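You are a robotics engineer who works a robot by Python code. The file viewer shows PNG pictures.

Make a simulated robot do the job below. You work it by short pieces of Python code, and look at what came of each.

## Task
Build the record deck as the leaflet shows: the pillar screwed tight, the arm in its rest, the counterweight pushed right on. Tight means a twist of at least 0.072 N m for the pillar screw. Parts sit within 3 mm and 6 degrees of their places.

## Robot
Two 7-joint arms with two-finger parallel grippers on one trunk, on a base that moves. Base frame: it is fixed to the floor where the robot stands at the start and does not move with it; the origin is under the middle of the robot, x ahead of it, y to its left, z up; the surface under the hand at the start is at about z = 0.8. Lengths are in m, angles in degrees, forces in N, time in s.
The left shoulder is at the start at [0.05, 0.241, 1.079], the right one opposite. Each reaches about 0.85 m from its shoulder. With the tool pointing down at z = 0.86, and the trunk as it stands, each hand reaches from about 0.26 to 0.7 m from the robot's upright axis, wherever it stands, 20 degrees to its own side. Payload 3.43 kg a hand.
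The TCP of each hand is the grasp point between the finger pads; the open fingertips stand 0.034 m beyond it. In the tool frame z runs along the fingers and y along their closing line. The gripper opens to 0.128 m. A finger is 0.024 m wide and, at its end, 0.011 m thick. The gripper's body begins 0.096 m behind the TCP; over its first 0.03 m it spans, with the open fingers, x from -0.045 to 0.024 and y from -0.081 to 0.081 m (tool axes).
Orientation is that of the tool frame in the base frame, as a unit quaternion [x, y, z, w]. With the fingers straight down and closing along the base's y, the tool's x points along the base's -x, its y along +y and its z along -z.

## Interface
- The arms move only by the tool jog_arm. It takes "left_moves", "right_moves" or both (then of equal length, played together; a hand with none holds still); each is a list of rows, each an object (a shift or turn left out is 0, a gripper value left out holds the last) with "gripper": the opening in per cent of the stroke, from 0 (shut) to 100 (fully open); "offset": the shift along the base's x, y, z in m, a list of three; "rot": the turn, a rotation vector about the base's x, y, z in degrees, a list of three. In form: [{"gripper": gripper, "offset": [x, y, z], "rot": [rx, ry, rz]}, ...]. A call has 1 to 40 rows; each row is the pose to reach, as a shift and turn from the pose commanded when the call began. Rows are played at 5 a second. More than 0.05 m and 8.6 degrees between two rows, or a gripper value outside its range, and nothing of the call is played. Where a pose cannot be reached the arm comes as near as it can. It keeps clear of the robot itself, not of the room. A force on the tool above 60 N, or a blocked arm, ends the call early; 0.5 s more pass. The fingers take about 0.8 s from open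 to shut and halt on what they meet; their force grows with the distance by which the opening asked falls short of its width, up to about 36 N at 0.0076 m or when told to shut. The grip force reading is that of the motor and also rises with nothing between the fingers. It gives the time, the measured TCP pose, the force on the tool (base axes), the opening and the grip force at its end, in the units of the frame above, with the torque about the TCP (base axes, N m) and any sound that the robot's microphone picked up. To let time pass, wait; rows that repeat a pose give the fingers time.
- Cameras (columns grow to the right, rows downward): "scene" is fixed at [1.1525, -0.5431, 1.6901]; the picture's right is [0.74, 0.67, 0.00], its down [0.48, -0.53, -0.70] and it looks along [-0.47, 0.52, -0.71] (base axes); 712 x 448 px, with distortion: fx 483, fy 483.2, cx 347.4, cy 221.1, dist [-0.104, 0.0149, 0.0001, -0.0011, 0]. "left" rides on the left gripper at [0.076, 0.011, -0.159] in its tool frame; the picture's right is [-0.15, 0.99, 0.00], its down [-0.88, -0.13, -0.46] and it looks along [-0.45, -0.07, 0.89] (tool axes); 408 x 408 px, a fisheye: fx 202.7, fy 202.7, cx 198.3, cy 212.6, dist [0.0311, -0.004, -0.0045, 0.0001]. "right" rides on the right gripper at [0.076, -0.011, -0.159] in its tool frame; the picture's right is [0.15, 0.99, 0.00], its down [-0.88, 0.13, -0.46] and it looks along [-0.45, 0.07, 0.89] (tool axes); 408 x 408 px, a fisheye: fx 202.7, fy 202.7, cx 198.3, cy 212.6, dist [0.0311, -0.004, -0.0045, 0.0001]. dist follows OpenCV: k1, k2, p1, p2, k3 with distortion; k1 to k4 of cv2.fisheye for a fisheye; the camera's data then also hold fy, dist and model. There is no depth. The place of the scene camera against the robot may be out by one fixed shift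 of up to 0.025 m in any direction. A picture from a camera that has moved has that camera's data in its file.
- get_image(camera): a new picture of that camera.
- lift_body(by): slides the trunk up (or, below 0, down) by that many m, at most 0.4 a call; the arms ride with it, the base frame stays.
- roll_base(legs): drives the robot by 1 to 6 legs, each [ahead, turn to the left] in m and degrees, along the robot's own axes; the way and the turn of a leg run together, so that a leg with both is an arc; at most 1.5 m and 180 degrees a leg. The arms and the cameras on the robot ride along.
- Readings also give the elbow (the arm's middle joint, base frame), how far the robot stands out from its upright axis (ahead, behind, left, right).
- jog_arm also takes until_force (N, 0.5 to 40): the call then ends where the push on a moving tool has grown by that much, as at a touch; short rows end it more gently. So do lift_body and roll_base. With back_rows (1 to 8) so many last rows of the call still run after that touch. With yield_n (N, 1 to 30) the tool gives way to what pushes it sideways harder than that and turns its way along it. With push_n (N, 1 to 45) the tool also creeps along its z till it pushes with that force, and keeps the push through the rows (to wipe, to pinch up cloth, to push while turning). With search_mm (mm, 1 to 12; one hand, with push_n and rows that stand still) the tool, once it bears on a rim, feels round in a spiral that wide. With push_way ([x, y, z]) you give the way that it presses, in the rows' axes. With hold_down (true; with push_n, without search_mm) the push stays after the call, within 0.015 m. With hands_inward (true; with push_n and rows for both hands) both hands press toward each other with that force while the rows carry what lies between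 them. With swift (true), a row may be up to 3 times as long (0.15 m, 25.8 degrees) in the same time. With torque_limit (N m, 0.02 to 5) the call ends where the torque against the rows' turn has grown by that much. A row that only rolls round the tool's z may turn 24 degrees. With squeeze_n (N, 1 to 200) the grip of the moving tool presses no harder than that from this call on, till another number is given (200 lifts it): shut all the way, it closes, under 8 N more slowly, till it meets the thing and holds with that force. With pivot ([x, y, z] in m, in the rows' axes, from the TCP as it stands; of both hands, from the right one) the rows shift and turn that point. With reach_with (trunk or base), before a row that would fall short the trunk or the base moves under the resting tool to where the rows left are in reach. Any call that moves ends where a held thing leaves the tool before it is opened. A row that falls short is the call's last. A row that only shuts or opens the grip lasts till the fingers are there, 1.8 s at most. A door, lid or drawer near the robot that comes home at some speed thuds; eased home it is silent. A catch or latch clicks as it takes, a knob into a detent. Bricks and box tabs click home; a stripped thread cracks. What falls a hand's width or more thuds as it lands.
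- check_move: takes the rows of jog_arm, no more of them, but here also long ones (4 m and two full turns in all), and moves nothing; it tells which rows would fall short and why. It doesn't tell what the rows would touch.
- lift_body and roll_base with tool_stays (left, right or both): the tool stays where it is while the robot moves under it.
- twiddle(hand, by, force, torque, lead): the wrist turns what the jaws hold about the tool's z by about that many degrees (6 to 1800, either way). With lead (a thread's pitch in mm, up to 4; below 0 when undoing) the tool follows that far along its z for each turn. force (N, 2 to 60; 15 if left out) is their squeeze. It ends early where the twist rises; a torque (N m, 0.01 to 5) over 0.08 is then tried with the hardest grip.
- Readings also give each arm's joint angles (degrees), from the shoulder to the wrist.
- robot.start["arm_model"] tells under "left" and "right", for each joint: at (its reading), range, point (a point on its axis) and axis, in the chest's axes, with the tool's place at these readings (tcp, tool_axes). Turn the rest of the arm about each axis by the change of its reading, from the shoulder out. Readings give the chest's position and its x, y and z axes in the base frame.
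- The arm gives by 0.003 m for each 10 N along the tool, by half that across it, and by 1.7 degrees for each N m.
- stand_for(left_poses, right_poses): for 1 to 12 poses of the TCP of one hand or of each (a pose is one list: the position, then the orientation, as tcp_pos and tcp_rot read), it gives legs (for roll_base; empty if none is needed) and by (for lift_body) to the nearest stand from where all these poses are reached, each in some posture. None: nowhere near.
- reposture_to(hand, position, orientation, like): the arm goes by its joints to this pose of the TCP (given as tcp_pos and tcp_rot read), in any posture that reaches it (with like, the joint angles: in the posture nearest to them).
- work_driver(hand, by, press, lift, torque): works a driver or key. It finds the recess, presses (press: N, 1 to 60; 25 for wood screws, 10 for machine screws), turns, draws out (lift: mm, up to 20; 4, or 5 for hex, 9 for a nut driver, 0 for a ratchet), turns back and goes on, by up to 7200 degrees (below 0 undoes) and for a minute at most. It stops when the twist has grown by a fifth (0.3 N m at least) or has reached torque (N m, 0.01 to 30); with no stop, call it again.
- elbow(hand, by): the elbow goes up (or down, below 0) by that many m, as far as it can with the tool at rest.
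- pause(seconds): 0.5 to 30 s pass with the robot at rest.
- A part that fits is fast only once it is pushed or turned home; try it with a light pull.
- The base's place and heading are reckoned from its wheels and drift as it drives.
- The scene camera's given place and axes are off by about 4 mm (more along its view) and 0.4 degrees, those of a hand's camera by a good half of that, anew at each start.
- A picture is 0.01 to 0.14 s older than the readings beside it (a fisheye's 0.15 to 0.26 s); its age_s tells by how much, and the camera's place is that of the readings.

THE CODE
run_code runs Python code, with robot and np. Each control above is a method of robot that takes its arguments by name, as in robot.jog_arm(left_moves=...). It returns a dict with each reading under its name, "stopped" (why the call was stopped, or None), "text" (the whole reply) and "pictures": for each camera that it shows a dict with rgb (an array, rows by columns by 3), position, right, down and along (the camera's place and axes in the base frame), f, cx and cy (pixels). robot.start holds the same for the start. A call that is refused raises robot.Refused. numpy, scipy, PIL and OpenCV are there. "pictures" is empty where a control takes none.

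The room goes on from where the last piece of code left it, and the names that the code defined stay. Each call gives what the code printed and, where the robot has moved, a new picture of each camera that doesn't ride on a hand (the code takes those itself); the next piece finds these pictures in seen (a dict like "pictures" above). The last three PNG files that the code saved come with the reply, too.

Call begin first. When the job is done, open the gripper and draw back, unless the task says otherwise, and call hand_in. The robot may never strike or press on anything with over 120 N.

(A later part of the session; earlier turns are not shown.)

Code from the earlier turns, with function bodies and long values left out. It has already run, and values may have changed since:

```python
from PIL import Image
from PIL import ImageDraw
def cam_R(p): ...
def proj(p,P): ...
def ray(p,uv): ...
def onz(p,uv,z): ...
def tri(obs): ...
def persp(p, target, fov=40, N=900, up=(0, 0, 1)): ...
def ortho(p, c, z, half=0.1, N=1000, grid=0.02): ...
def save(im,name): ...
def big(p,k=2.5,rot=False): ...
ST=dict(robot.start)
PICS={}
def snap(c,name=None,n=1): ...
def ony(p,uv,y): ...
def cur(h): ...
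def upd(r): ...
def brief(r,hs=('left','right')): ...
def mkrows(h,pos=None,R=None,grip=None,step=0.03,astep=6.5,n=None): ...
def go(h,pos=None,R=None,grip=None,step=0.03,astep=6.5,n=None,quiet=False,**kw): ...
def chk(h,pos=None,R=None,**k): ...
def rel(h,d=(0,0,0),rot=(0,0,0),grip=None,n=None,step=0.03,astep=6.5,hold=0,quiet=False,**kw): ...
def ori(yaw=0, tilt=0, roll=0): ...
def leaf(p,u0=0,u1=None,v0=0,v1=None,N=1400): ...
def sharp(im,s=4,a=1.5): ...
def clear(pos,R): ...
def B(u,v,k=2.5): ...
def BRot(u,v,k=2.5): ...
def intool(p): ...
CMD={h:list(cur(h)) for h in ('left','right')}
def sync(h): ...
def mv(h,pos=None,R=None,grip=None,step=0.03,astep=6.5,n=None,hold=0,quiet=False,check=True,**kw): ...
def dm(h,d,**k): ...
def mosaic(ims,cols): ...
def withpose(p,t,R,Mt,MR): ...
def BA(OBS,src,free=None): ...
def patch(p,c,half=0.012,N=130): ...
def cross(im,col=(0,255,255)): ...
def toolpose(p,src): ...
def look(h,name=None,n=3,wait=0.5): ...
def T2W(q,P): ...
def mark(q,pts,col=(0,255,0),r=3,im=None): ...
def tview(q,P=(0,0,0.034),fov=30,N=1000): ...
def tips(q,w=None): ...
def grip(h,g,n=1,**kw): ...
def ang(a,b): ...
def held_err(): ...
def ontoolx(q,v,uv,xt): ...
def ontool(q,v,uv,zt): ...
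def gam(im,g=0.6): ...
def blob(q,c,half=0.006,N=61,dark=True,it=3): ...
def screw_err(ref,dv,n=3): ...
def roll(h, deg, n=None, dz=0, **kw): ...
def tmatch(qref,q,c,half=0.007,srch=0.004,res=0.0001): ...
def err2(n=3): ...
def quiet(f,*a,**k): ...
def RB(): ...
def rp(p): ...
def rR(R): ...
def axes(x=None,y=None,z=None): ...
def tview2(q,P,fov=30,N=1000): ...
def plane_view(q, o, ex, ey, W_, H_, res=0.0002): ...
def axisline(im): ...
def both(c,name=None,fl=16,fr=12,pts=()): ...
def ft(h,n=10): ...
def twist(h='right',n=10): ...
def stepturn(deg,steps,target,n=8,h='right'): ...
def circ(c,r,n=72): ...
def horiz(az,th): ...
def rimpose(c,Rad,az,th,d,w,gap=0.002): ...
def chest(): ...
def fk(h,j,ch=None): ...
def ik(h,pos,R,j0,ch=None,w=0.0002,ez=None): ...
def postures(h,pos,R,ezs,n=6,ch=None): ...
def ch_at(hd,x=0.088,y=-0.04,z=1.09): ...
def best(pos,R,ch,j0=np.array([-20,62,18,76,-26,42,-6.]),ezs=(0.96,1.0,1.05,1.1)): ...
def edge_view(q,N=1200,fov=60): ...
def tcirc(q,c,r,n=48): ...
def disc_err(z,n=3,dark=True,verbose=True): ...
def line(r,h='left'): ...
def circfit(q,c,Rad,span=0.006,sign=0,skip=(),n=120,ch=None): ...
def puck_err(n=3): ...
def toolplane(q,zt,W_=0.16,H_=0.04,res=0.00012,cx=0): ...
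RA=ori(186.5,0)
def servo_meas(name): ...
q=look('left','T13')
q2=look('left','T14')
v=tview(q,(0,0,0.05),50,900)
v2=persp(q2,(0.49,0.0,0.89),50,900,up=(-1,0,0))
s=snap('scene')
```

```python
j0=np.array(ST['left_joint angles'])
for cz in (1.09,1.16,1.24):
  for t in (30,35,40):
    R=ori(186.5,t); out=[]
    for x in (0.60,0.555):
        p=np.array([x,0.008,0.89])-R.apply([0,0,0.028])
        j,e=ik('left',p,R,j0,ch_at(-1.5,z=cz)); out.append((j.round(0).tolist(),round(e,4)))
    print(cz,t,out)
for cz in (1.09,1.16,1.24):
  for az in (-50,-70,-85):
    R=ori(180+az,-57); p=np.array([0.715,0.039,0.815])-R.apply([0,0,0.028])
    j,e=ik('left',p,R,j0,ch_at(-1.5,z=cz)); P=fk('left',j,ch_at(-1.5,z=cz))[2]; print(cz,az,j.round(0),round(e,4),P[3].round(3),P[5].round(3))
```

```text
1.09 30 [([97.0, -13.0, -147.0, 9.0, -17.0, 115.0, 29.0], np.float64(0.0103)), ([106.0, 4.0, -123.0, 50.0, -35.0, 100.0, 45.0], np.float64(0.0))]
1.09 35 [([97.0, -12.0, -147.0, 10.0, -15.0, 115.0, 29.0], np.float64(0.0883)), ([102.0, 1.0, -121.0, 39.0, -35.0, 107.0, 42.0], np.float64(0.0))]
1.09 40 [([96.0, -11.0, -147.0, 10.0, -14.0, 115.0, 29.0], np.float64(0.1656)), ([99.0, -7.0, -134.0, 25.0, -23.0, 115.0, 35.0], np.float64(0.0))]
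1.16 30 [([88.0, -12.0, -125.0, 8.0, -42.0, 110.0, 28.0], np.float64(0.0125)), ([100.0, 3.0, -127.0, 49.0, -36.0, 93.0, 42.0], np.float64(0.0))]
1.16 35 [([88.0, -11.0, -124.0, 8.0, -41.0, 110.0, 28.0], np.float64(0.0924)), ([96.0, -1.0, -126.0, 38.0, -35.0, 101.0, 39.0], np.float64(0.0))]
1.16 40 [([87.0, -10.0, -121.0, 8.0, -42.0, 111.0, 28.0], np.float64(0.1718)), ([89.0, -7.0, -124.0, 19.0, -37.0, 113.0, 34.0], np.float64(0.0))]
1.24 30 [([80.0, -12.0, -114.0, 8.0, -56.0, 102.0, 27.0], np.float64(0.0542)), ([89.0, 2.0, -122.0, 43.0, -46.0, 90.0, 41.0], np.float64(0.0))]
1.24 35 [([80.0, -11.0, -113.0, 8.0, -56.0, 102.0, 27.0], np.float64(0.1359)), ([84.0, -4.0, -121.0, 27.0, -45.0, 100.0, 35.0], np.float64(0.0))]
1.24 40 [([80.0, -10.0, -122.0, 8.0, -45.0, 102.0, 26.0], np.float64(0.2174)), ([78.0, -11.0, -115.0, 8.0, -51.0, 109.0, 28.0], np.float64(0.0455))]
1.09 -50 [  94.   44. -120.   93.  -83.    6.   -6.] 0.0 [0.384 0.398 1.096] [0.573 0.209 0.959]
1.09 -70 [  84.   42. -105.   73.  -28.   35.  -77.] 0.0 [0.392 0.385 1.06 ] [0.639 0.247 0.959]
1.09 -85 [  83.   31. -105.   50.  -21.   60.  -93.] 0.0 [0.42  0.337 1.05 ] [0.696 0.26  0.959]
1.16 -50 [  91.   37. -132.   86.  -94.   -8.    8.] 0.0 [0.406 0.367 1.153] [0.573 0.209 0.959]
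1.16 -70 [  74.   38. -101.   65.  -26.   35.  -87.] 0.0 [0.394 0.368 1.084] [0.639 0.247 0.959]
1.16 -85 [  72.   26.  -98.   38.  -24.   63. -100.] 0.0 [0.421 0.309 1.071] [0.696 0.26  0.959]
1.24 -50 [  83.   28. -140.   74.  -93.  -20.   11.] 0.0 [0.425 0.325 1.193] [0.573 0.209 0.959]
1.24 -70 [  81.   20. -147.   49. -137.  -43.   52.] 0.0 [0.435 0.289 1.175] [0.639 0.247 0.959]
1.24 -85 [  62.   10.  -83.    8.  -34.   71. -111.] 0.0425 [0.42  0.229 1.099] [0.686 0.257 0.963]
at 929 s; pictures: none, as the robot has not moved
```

```python
for hd in (-1.5,-12,-20):
 for cz in (1.09,1.14):
  for t in (25,30,35):
    R=ori(186.5,t); out=[]
    for x in (0.595,0.555):
        p=np.array([x,0.008,0.89])-R.apply([0,0,0.024])
        j,e=ik('left',p,R,j0,ch_at(hd,z=cz)); out.append((j.round(0).tolist(),float(round(e,4))))
    print(hd,cz,t,out)
for hd in (-12,-20):
  for az in (-50,-70,-85):
    R=ori(180+az,-60); p=np.array([0.715,0.039,0.815])-R.apply([0,0,0.028])
    j,e=ik('left',p,R,j0,ch_at(hd,z=1.09)); P=fk('left',j,ch_at(hd,z=1.09))[2]; print(hd,az,j.round(0),round(e,4),P[3].round(3),P[5].round(3))
```

```text
-1.5 1.09 25 [([104.0, -0.0, -123.0, 39.0, -39.0, 101.0, 41.0], 0.0), ([110.0, 7.0, -123.0, 59.0, -37.0, 93.0, 48.0], 0.0)]
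-1.5 1.09 30 [([98.0, -7.0, -122.0, 21.0, -40.0, 111.0, 35.0], 0.0), ([106.0, 4.0, -123.0, 51.0, -36.0, 99.0, 45.0], 0.0)]
-1.5 1.09 35 [([97.0, -12.0, -147.0, 12.0, -15.0, 115.0, 29.0], 0.0585), ([102.0, 1.0, -122.0, 41.0, -34.0, 106.0, 43.0], 0.0)]
-1.5 1.14 25 [([100.0, -0.0, -124.0, 39.0, -40.0, 96.0, 40.0], 0.0), ([106.0, 6.0, -126.0, 59.0, -38.0, 88.0, 47.0], 0.0)]
-1.5 1.14 30 [([94.0, -7.0, -123.0, 21.0, -41.0, 107.0, 34.0], 0.0), ([102.0, 3.0, -126.0, 51.0, -35.0, 94.0, 43.0], 0.0)]
-1.5 1.14 35 [([89.0, -12.0, -123.0, 8.0, -41.0, 113.0, 29.0], 0.0589), ([98.0, -0.0, -126.0, 40.0, -33.0, 102.0, 40.0], 0.0)]
-12 1.09 25 [([111.0, 20.0, -125.0, 62.0, -40.0, 93.0, 49.0], 0.0), ([116.0, 23.0, -128.0, 76.0, -38.0, 87.0, 54.0], 0.0)]
-12 1.09 30 [([108.0, 17.0, -125.0, 54.0, -37.0, 99.0, 46.0], 0.0), ([113.0, 22.0, -127.0, 70.0, -35.0, 91.0, 51.0], 0.0)]
-12 1.09 35 [([104.0, 14.0, -124.0, 45.0, -35.0, 105.0, 43.0], 0.0), ([109.0, 20.0, -126.0, 63.0, -33.0, 97.0, 49.0], 0.0)]
-12 1.14 25 [([106.0, 20.0, -126.0, 62.0, -42.0, 88.0, 48.0], 0.0), ([109.0, 24.0, -126.0, 76.0, -43.0, 83.0, 55.0], 0.0)]
-12 1.14 30 [([102.0, 17.0, -125.0, 54.0, -39.0, 94.0, 45.0], 0.0), ([107.0, 22.0, -127.0, 70.0, -38.0, 87.0, 51.0], 0.0)]
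-12 1.14 35 [([99.0, 14.0, -125.0, 44.0, -37.0, 101.0, 41.0], 0.0), ([104.0, 20.0, -127.0, 63.0, -35.0, 92.0, 47.0], 0.0)]
-20 1.09 25 [([113.0, 35.0, -123.0, 74.0, -45.0, 91.0, 56.0], 0.0), ([119.0, 37.0, -128.0, 86.0, -43.0, 85.0, 60.0], 0.0)]
-20 1.09 30 [([111.0, 33.0, -124.0, 68.0, -41.0, 95.0, 52.0], 0.0), ([115.0, 37.0, -125.0, 81.0, -41.0, 90.0, 58.0], 0.0)]
-20 1.09 35 [([107.0, 31.0, -122.0, 61.0, -39.0, 100.0, 49.0], 0.0), ([112.0, 35.0, -125.0, 75.0, -37.0, 94.0, 55.0], 0.0)]
-20 1.14 25 [([108.0, 35.0, -124.0, 75.0, -48.0, 86.0, 55.0], 0.0), ([111.0, 38.0, -126.0, 87.0, -48.0, 82.0, 60.0], 0.0)]
-20 1.14 30 [([104.0, 33.0, -122.0, 68.0, -45.0, 91.0, 51.0], 0.0), ([109.0, 37.0, -125.0, 81.0, -44.0, 85.0, 57.0], 0.0)]
-20 1.14 35 [([101.0, 31.0, -121.0, 61.0, -42.0, 97.0, 48.0], 0.0), ([106.0, 35.0, -124.0, 75.0, -41.0, 90.0, 53.0], 0.0)]
-12 -50 [  88.   64. -114.  104. -128.    6.   32.] 0.0 [0.391 0.42  1.076] [0.568 0.214 0.947]
-12 -70 [  83.   61. -106.   85.  -23.   30.  -84.] 0.0 [0.405 0.406 1.063] [0.637 0.254 0.947]
-12 -85 [  86.   51. -113.   66.  -11.   53.  -99.] 0.0 [0.439 0.366 1.068] [0.695 0.267 0.947]
-20 -50 [  86.   78. -113.  110. -139.    7.   40.] 0.0 [0.396 0.424 1.076] [0.568 0.214 0.947]
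-20 -70 [  90.   73. -117.   92.  -16.   27.  -90.] 0.0 [0.416 0.408 1.082] [0.637 0.254 0.947]
-20 -85 [  84.   66. -108.   75.  -16.   50.  -98.] 0.0 [0.444 0.38  1.068] [0.695 0.267 0.947]
at 929 s; pictures: none, as the robot has not moved
```

```python
mv('left',[0.54,0.10,1.03],RA,step=0.03,quiet=True)
r=robot.roll_base(legs=[[0,-11]]); upd(r); sync('left'); sync('right'); brief(r)
print(ST['chest position'],ST['chest axes'])
mv('left',[0.62,0.03,0.96],ori(180,0),step=0.03)
q=look('left','W1')
save(ortho(q,(0.715,0.039),0.822,0.04,800,0.01),'a'); save(big(q),'b')
```

```text
t=932.1 stopped=None
 left pos [0.5594, 0.0114, 1.0294] rot [0.999, -0.039, 0.003, -0.002] F [-0.8, 0.5, 0.0] T [0.05, -0.02, -0.02] w 0.0512 gf 0.0
   j [139.5, 27.1, -126.0, 94.3, -47.9, 81.3, 57.6]
 right pos [0.3219, -0.3675, 1.1008] rot [0.108, 0.994, 0.003, 0.0] F [-0.5, -0.3, -0.2] T [0.02, 0.03, 0.02] w 0.013 gf 0.0
   j [131.8, 62.2, -86.9, 117.3, -51.4, 114.4, -115.6]
[0.0875, -0.039, 1.0922] [[0.9765, -0.2153, 0.0], [0.2153, 0.9765, 0.0001], [0.0, -0.0001, 1.0]]
t=933.4 stopped=None
 left pos [0.6178, 0.0315, 0.9616] rot [1.0, -0.002, -0.002, -0.001] F [0.2, -0.1, 0.0] T [-0.04, -0.03, 0.0] w 0.0512 gf 0.0
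   j [126.6, 29.2, -125.5, 87.3, -57.2, 78.4, 56.9]
  | left joints allow a turn about the tool's z of: [230.0, -120.0]
   err mm [-2.2  1.5  1.6] deg [ 0.11  0.23 -0.23] elbow [0.4423, 0.2714, 1.248]
at 934 s; pictures: scene, a.png, b.png
```

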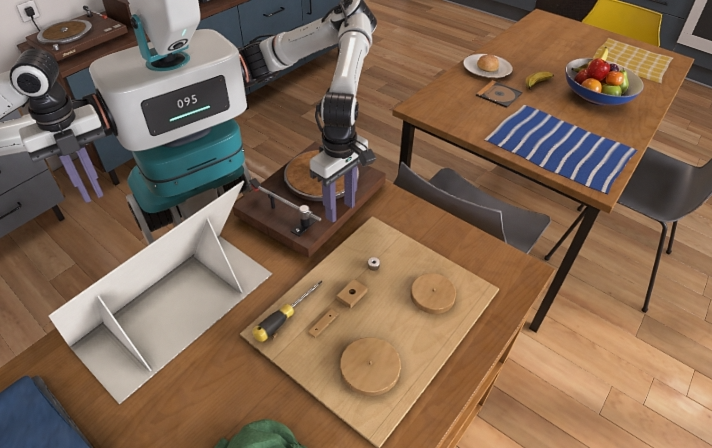

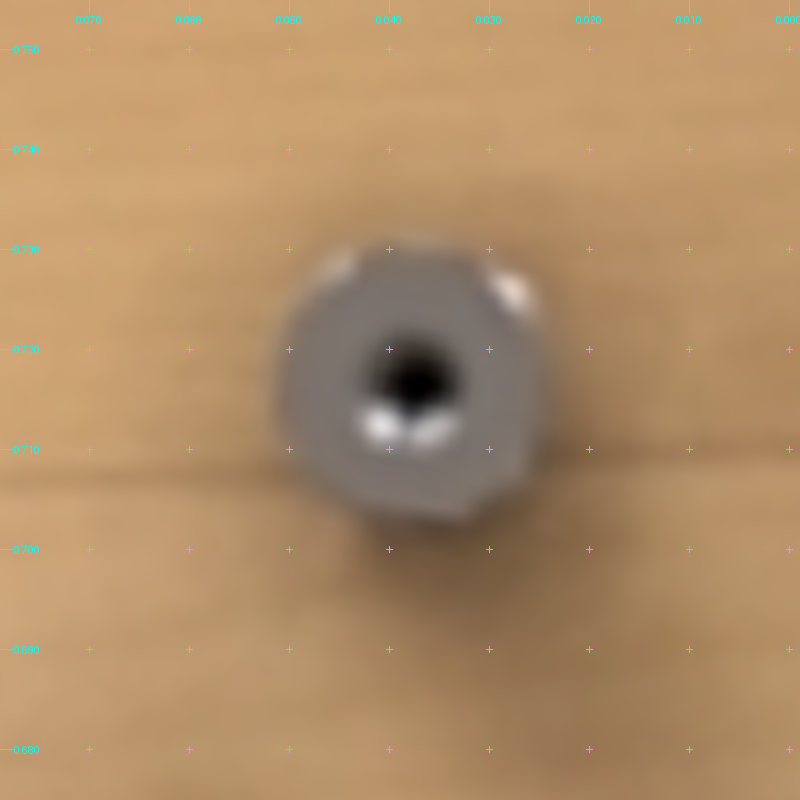

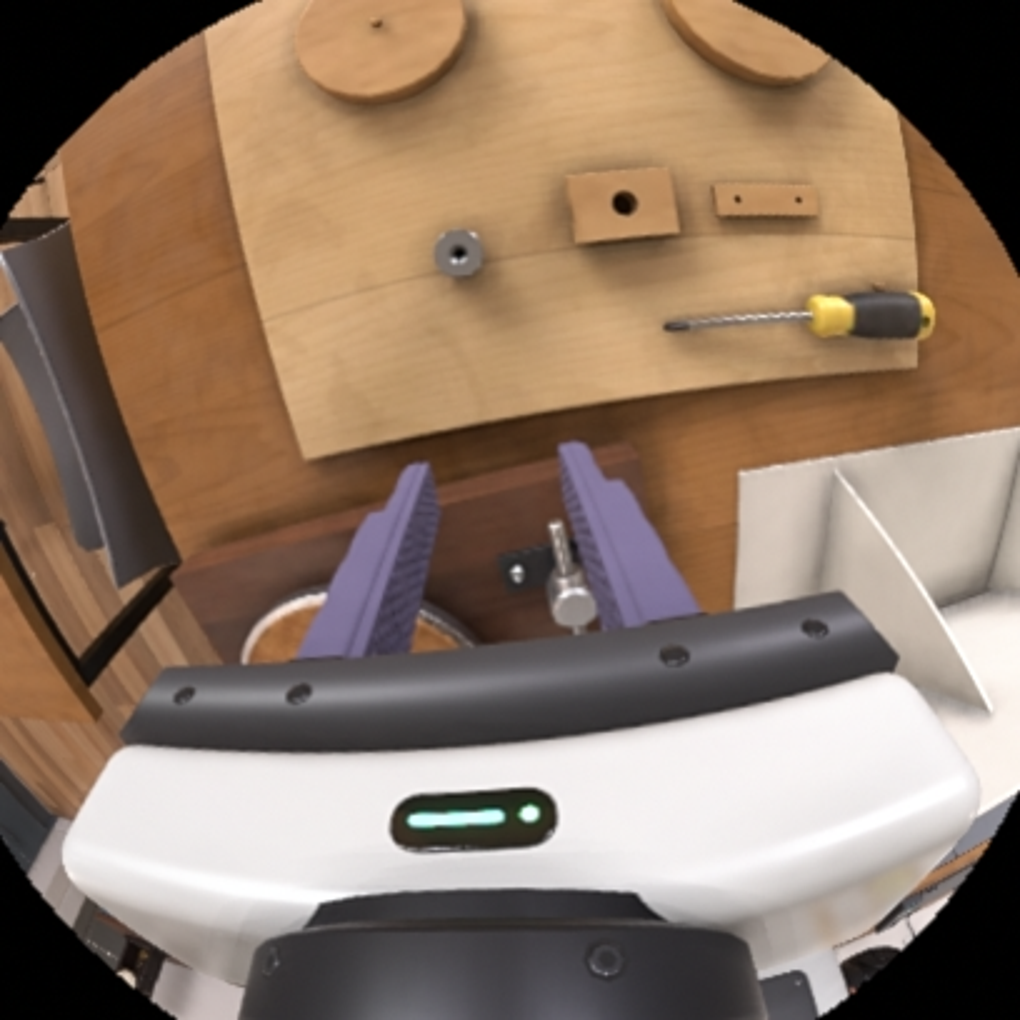

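```python
save(mosaic([big(PICS[k],2.2) for k in ('R1','R2','R3','R4')],2),'a')
```

```text
at 934 s; pictures: a.png
```

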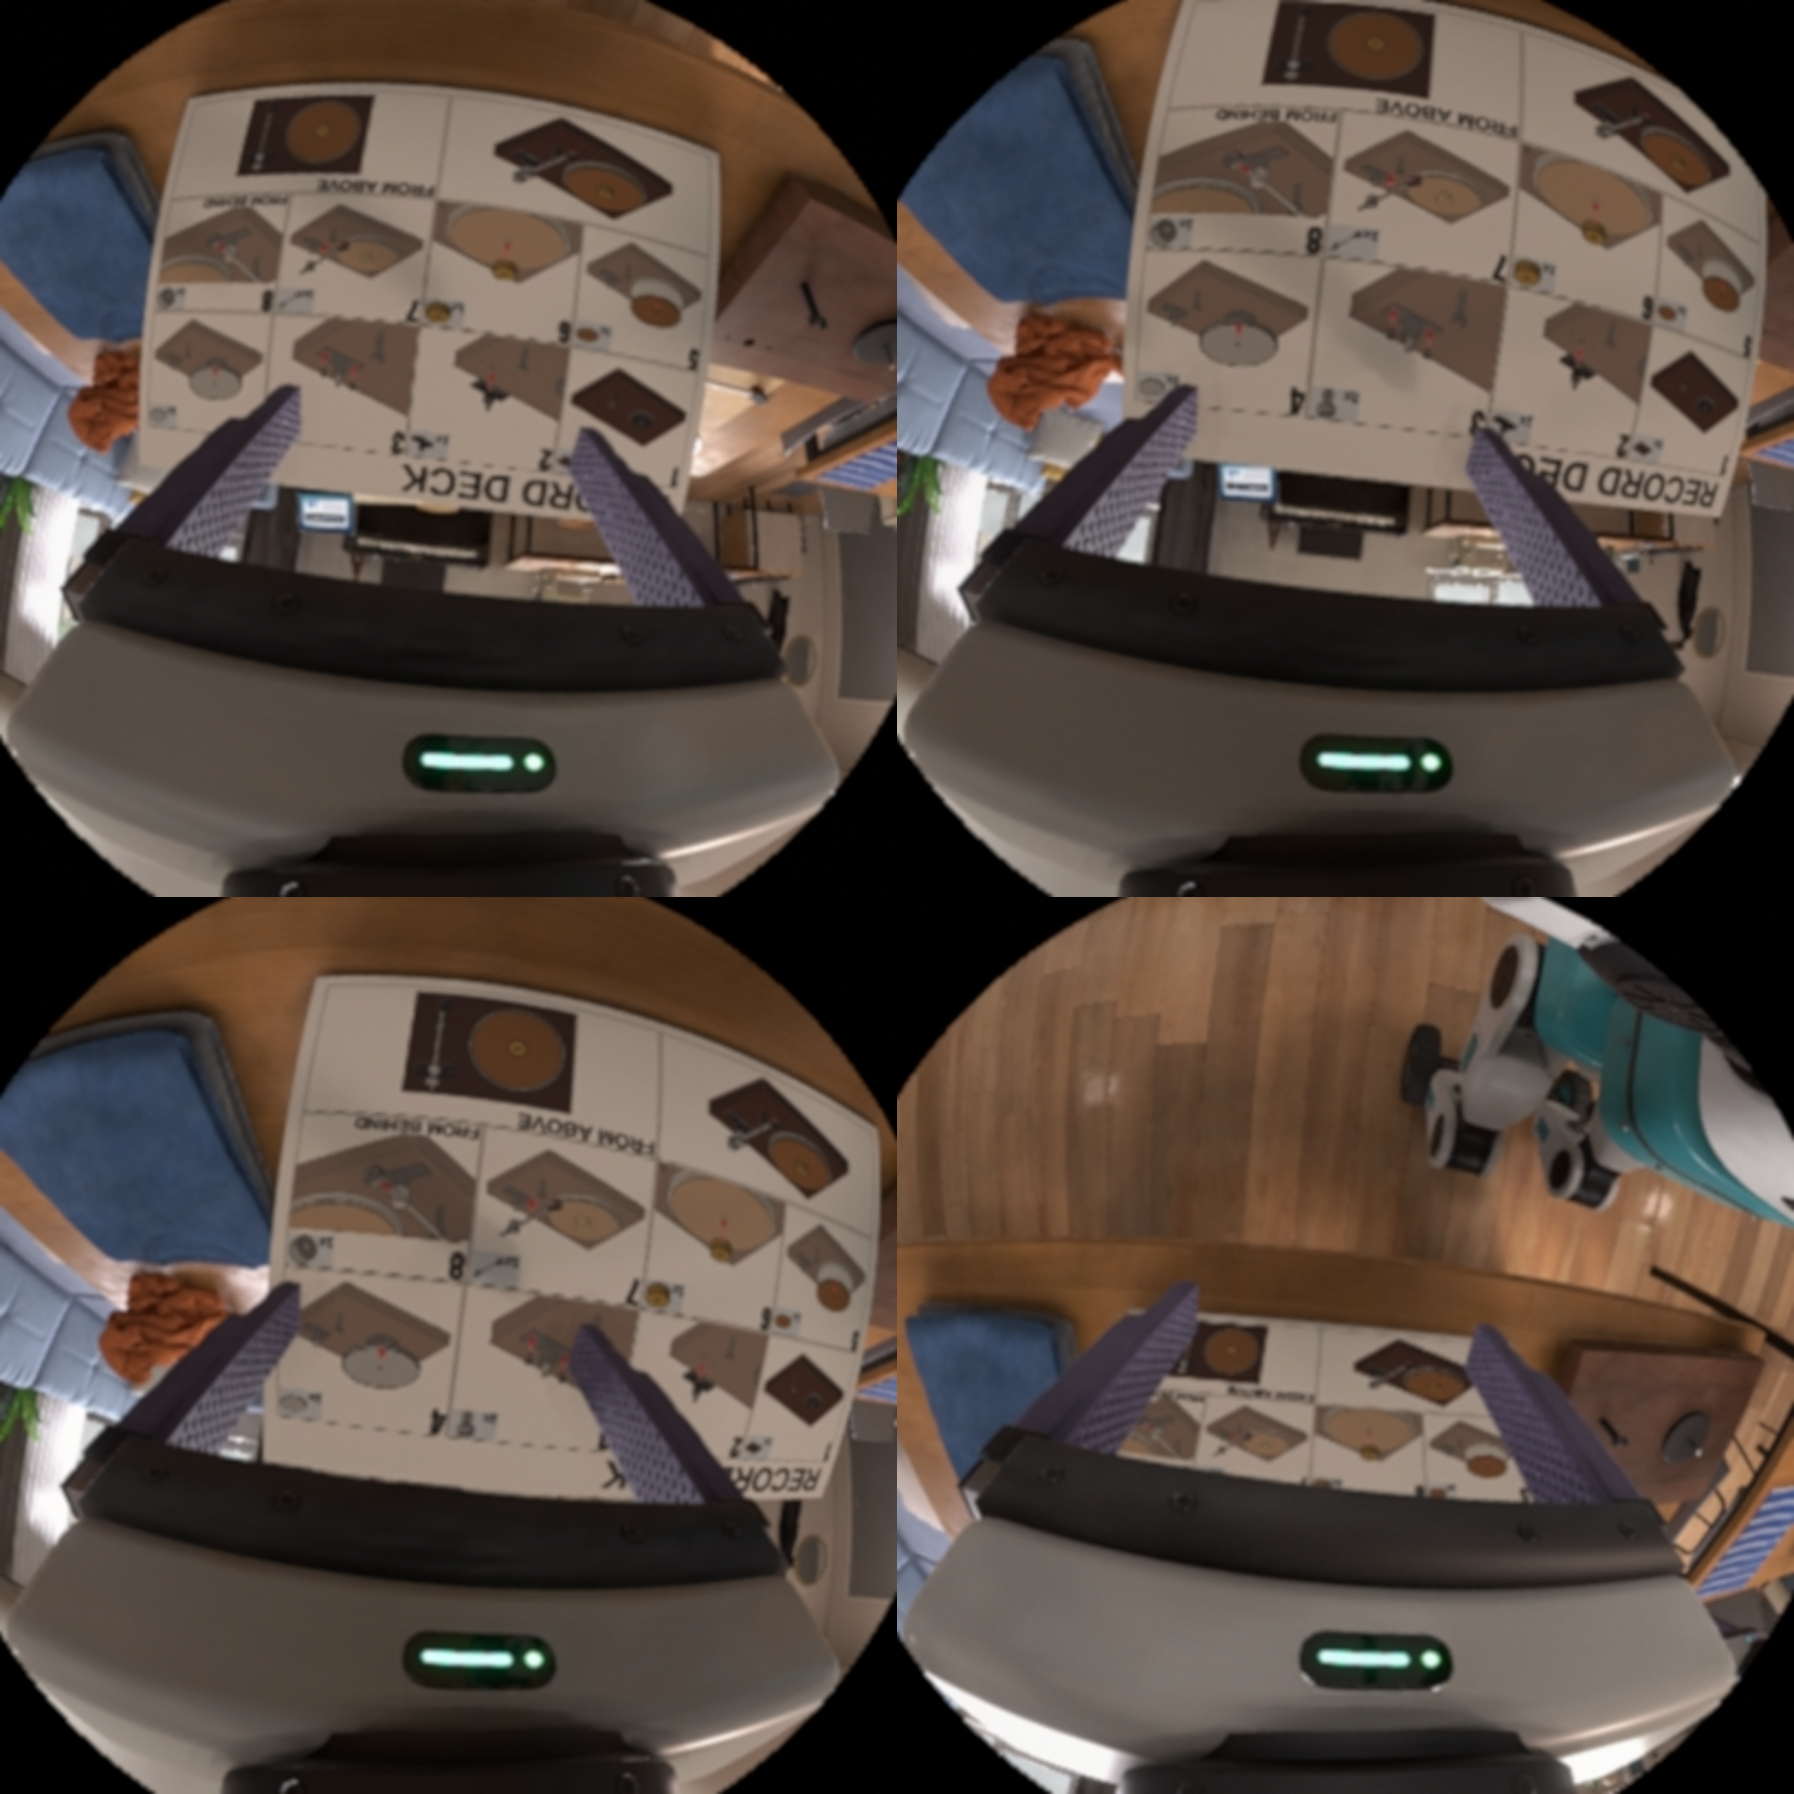

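```python
mv('left',[0.50,-0.003,0.965],RA,step=0.03,quiet=True)
qa=look('left','W2')
RP=ori(186.5,30)
mv('left',[0.58,0.006,0.965],RA,step=0.03,quiet=True)
mv('left',[0.615,0.012,0.925],RP,step=0.02)
qb=look('left','W3')
save(ortho(qa,(0.55,0.004),0.890,0.045,900,0.01),'a')
save(mosaic([persp(qb,(0.56,0.006,0.89),24,900)['rgb'],big(qb,900/408,rot=True)],2),'b')
```

```text
t=938.2 stopped=None
 left pos [0.6147, 0.012, 0.9255] rot [0.964, 0.054, -0.26, 0.016] F [-0.1, -0.7, -0.2] T [0.03, -0.03, -0.01] w 0.0512 gf 0.1
   j [106.5, 17.8, -121.0, 50.9, -39.7, 102.3, 46.0]
  | left joints allow a turn about the tool's z of: [220.0, -130.0]
   err mm [-0.3  0.   0.5] deg [-0.18  0.18 -0.05] elbow [0.4886, 0.2013, 1.1666]
at 939 s; pictures: scene, a.png, b.png
```

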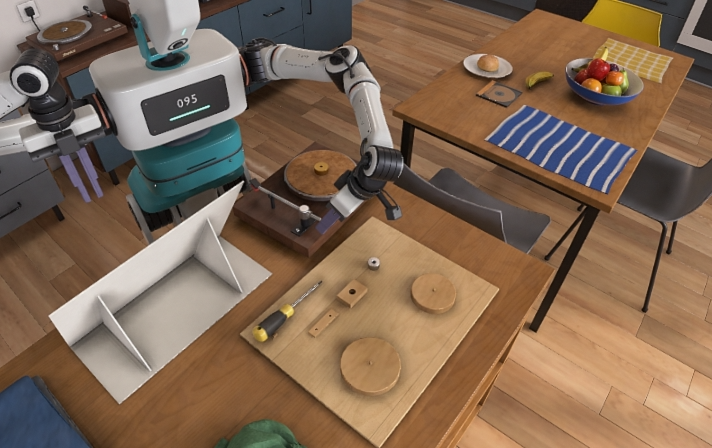

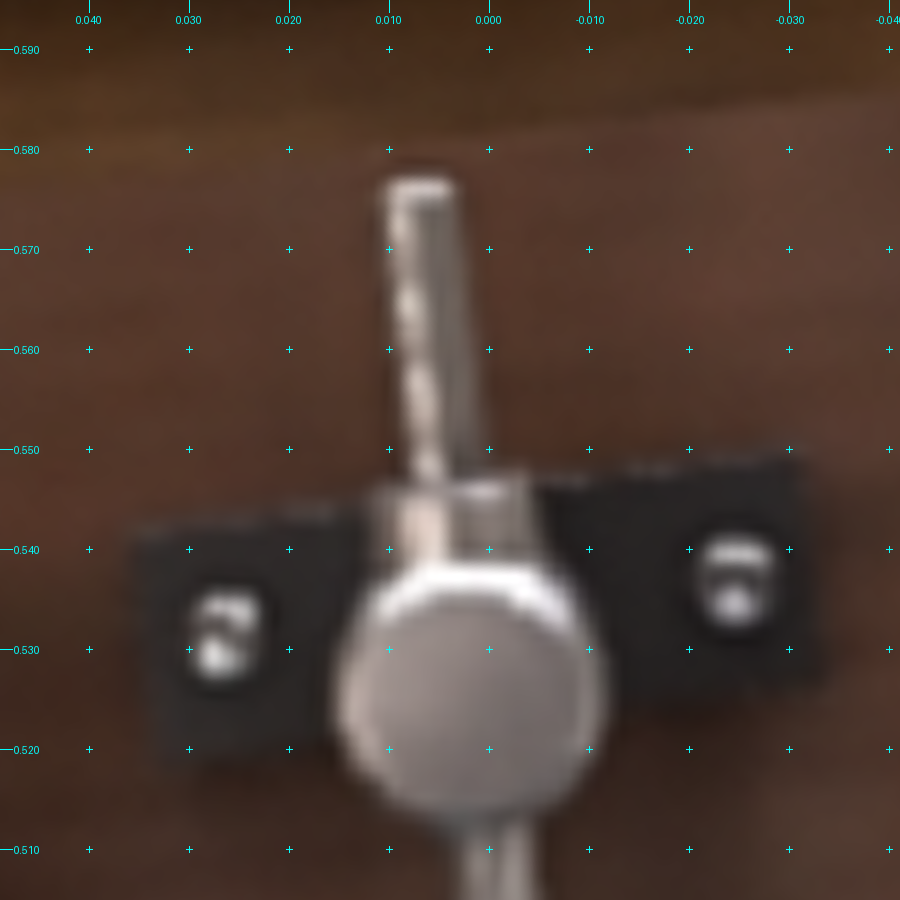

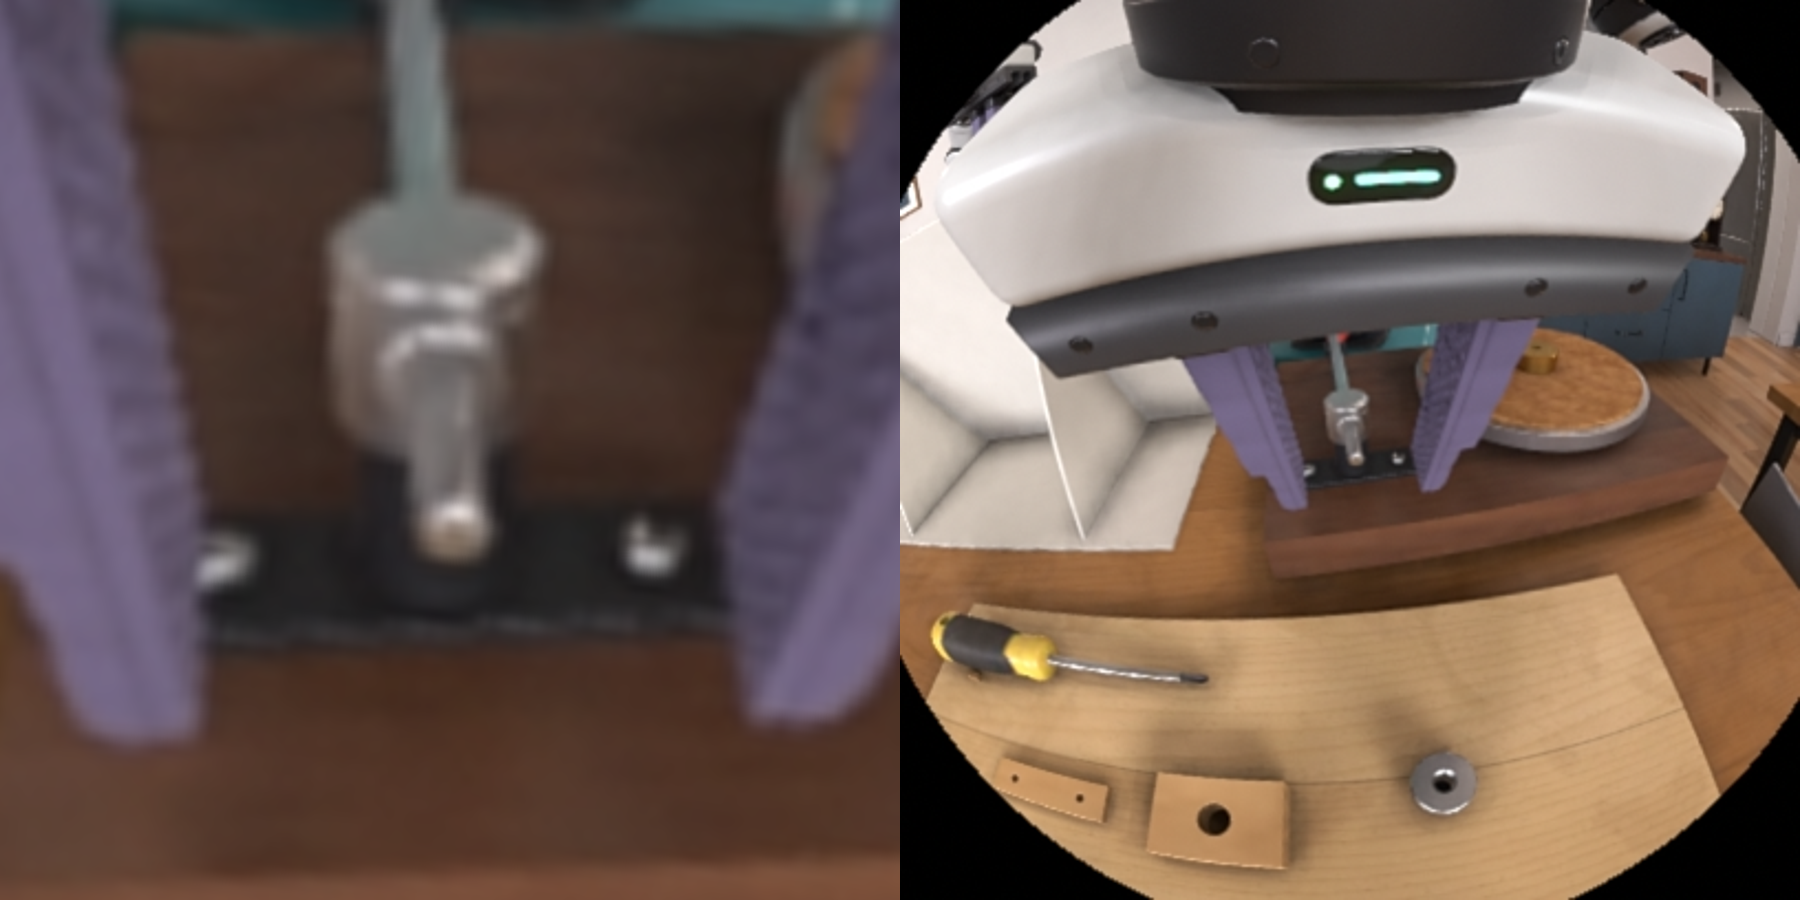

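```python
vb=persp(qb,(0.56,0.006,0.89),24,900); va=persp(qa,(0.577,0.007,0.89),24,900)
print(tri([(vb,(452,533)),(va,(449.5,449.5))]))
# weight from two views
vw=persp(qb,(0.7165,0.0377,0.822),14,700,up=(-1,0,0)); save(mark(vw,[(0.7165,0.0377,z) for z in (0.808,0.822,0.826)]),'c')
mv('left',[0.60,0.04,0.99],ori(170,0),step=0.03,quiet=True)
mv('left',[0.58,0.09,0.98],ori(120,-35),step=0.03,quiet=True)
mv('left',[0.565,0.075,0.935],ori(96.5,-60),step=0.03)
qc=look('left','W4')
vc=persp(qc,(0.535,0.003,0.885),30,1000)
save(vc,'a'); save(big(qc),'b')
```

```text
(array([0.577 , 0.0071, 0.8908]), [array([-1.7,  0.1]), array([-0.5, -1.6])])
t=944.5 stopped=None
 left pos [0.5639, 0.0747, 0.9354] rot [0.647, -0.578, 0.371, 0.332] F [0.2, 0.8, 0.1] T [-0.02, 0.01, -0.01] w 0.0512 gf 0.0
   j [108.9, 81.7, -117.3, 113.8, -36.4, 42.7, -68.5]
  | left joints allow a turn about the tool's z of: [100.0, -250.0]
   err mm [-1.1 -0.3  0.4] deg [ 0.29  0.08 -0.08] elbow [0.3129, 0.4708, 1.1022]
at 945 s; pictures: scene, c.png, a.png, b.png
```

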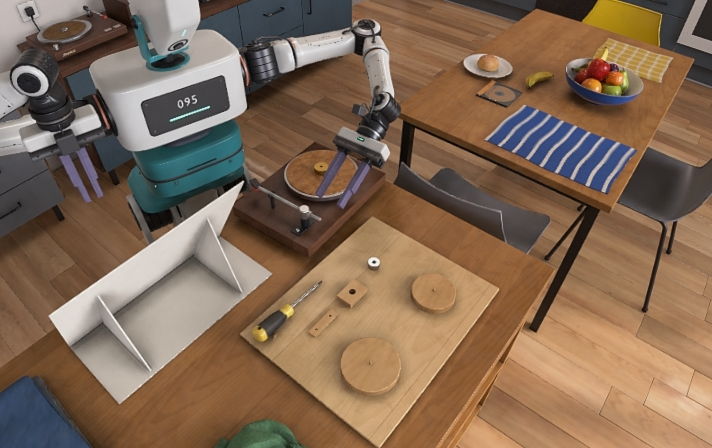

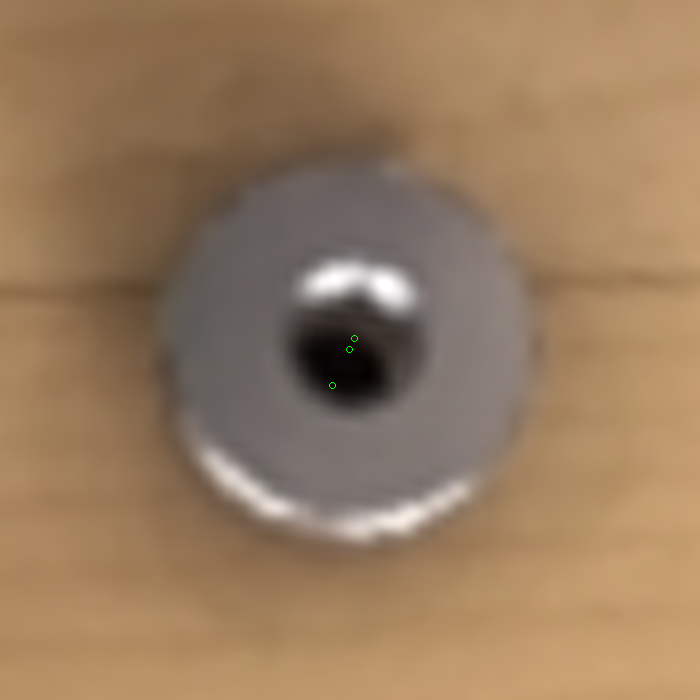

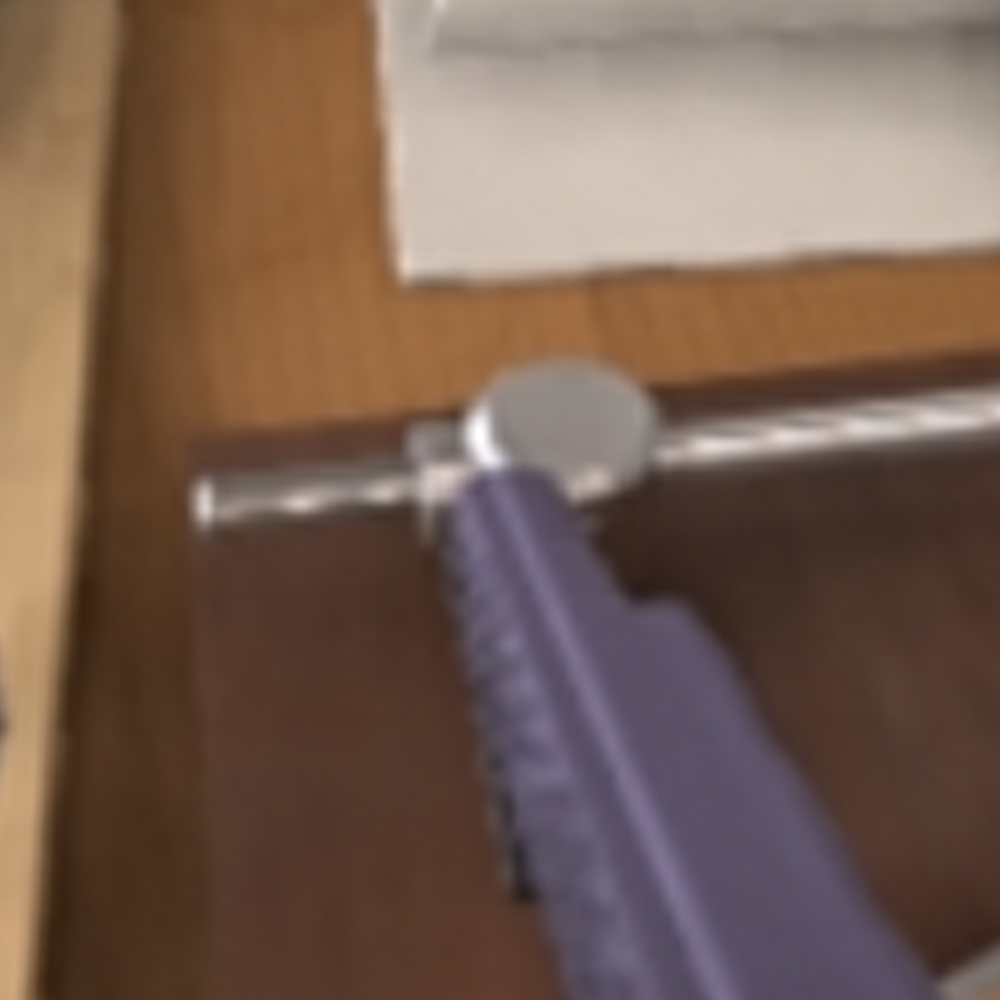

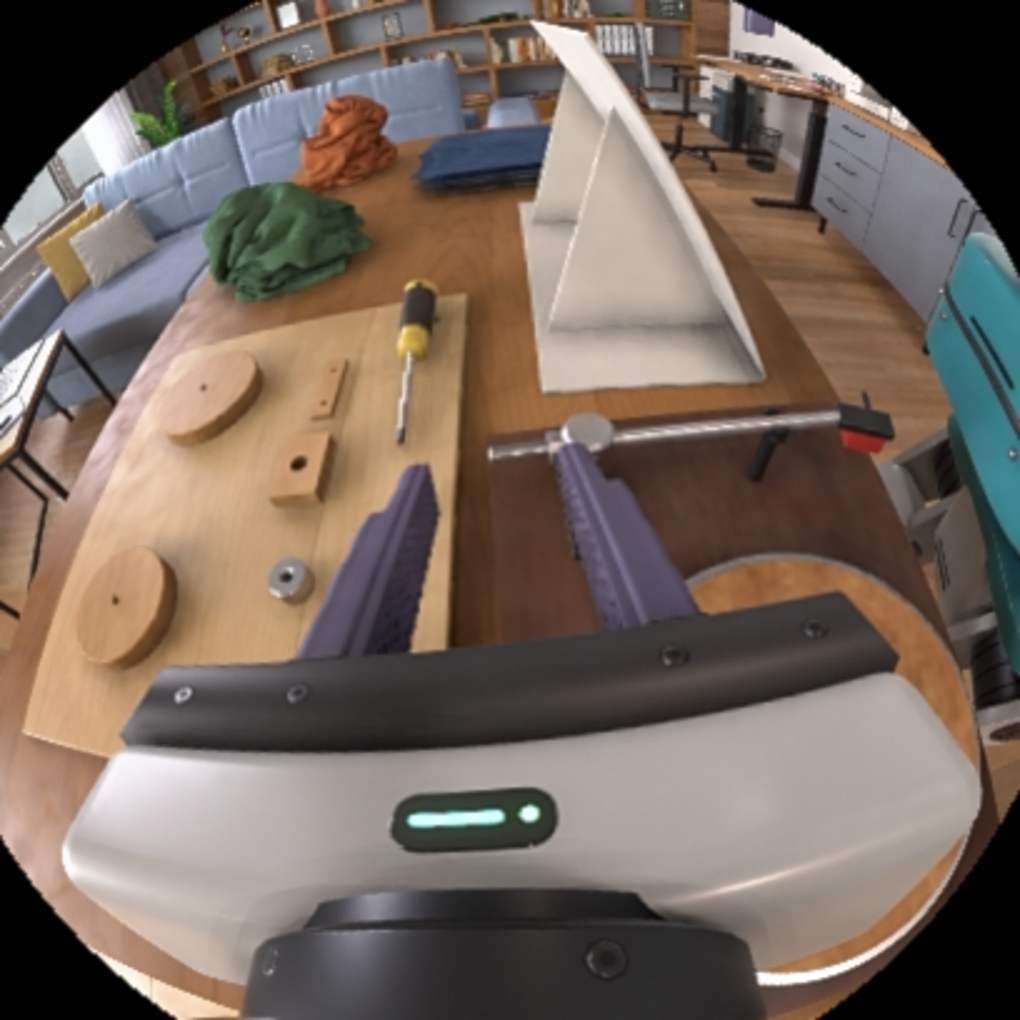

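```python
mv('left',[0.525,0.07,0.935],ori(96.5,-60),step=0.02,quiet=True)
qd=look('left','W5')
STUB=np.array([0.577,0.0071,0.8908]); U=np.array([np.cos(np.radians(6.3)),np.sin(np.radians(6.3)),0])
def sideview(q,c=STUB-0.05*U,W_=0.13,H_=0.07,res=0.0001):
    im=Image.fromarray(plane_view(q,c,-U,(0,0,-1),W_,H_,res)); d=ImageDraw.Draw(im); w,h=im.size
    for k in range(-6,7):
        x=w/2+k*0.01/res; d.line([(x,0),(x,10)],fill=(0,255,255)); d.text((x-8,12),'%d'%(-k*10),fill=(0,255,255))
    for k in range(-3,4):
        y=h/2+k*0.01/res; d.line([(0,y),(10,y)],fill=(0,255,255)); d.text((12,y-5),'%.4f'%(c[2]-k*0.01),fill=(0,255,255))
    for x in range(0,w,40): d.line([(x,h/2),(x+4,h/2)],fill=(0,255,0))
    return im
save(mosaic([sideview(qc),sideview(qd)],1),'a')
save(sideview(qd,STUB-0.13*U,0.22,0.08,0.00015),'b')
vw=persp(qc,(0.7165,0.0377,0.82),10,700); save(mark(vw,[(0.7165,0.0377,z) for z in (0.808,0.822,0.826)]),'c')
```

```text
at 946 s; pictures: scene, a.png, b.png, c.png
```

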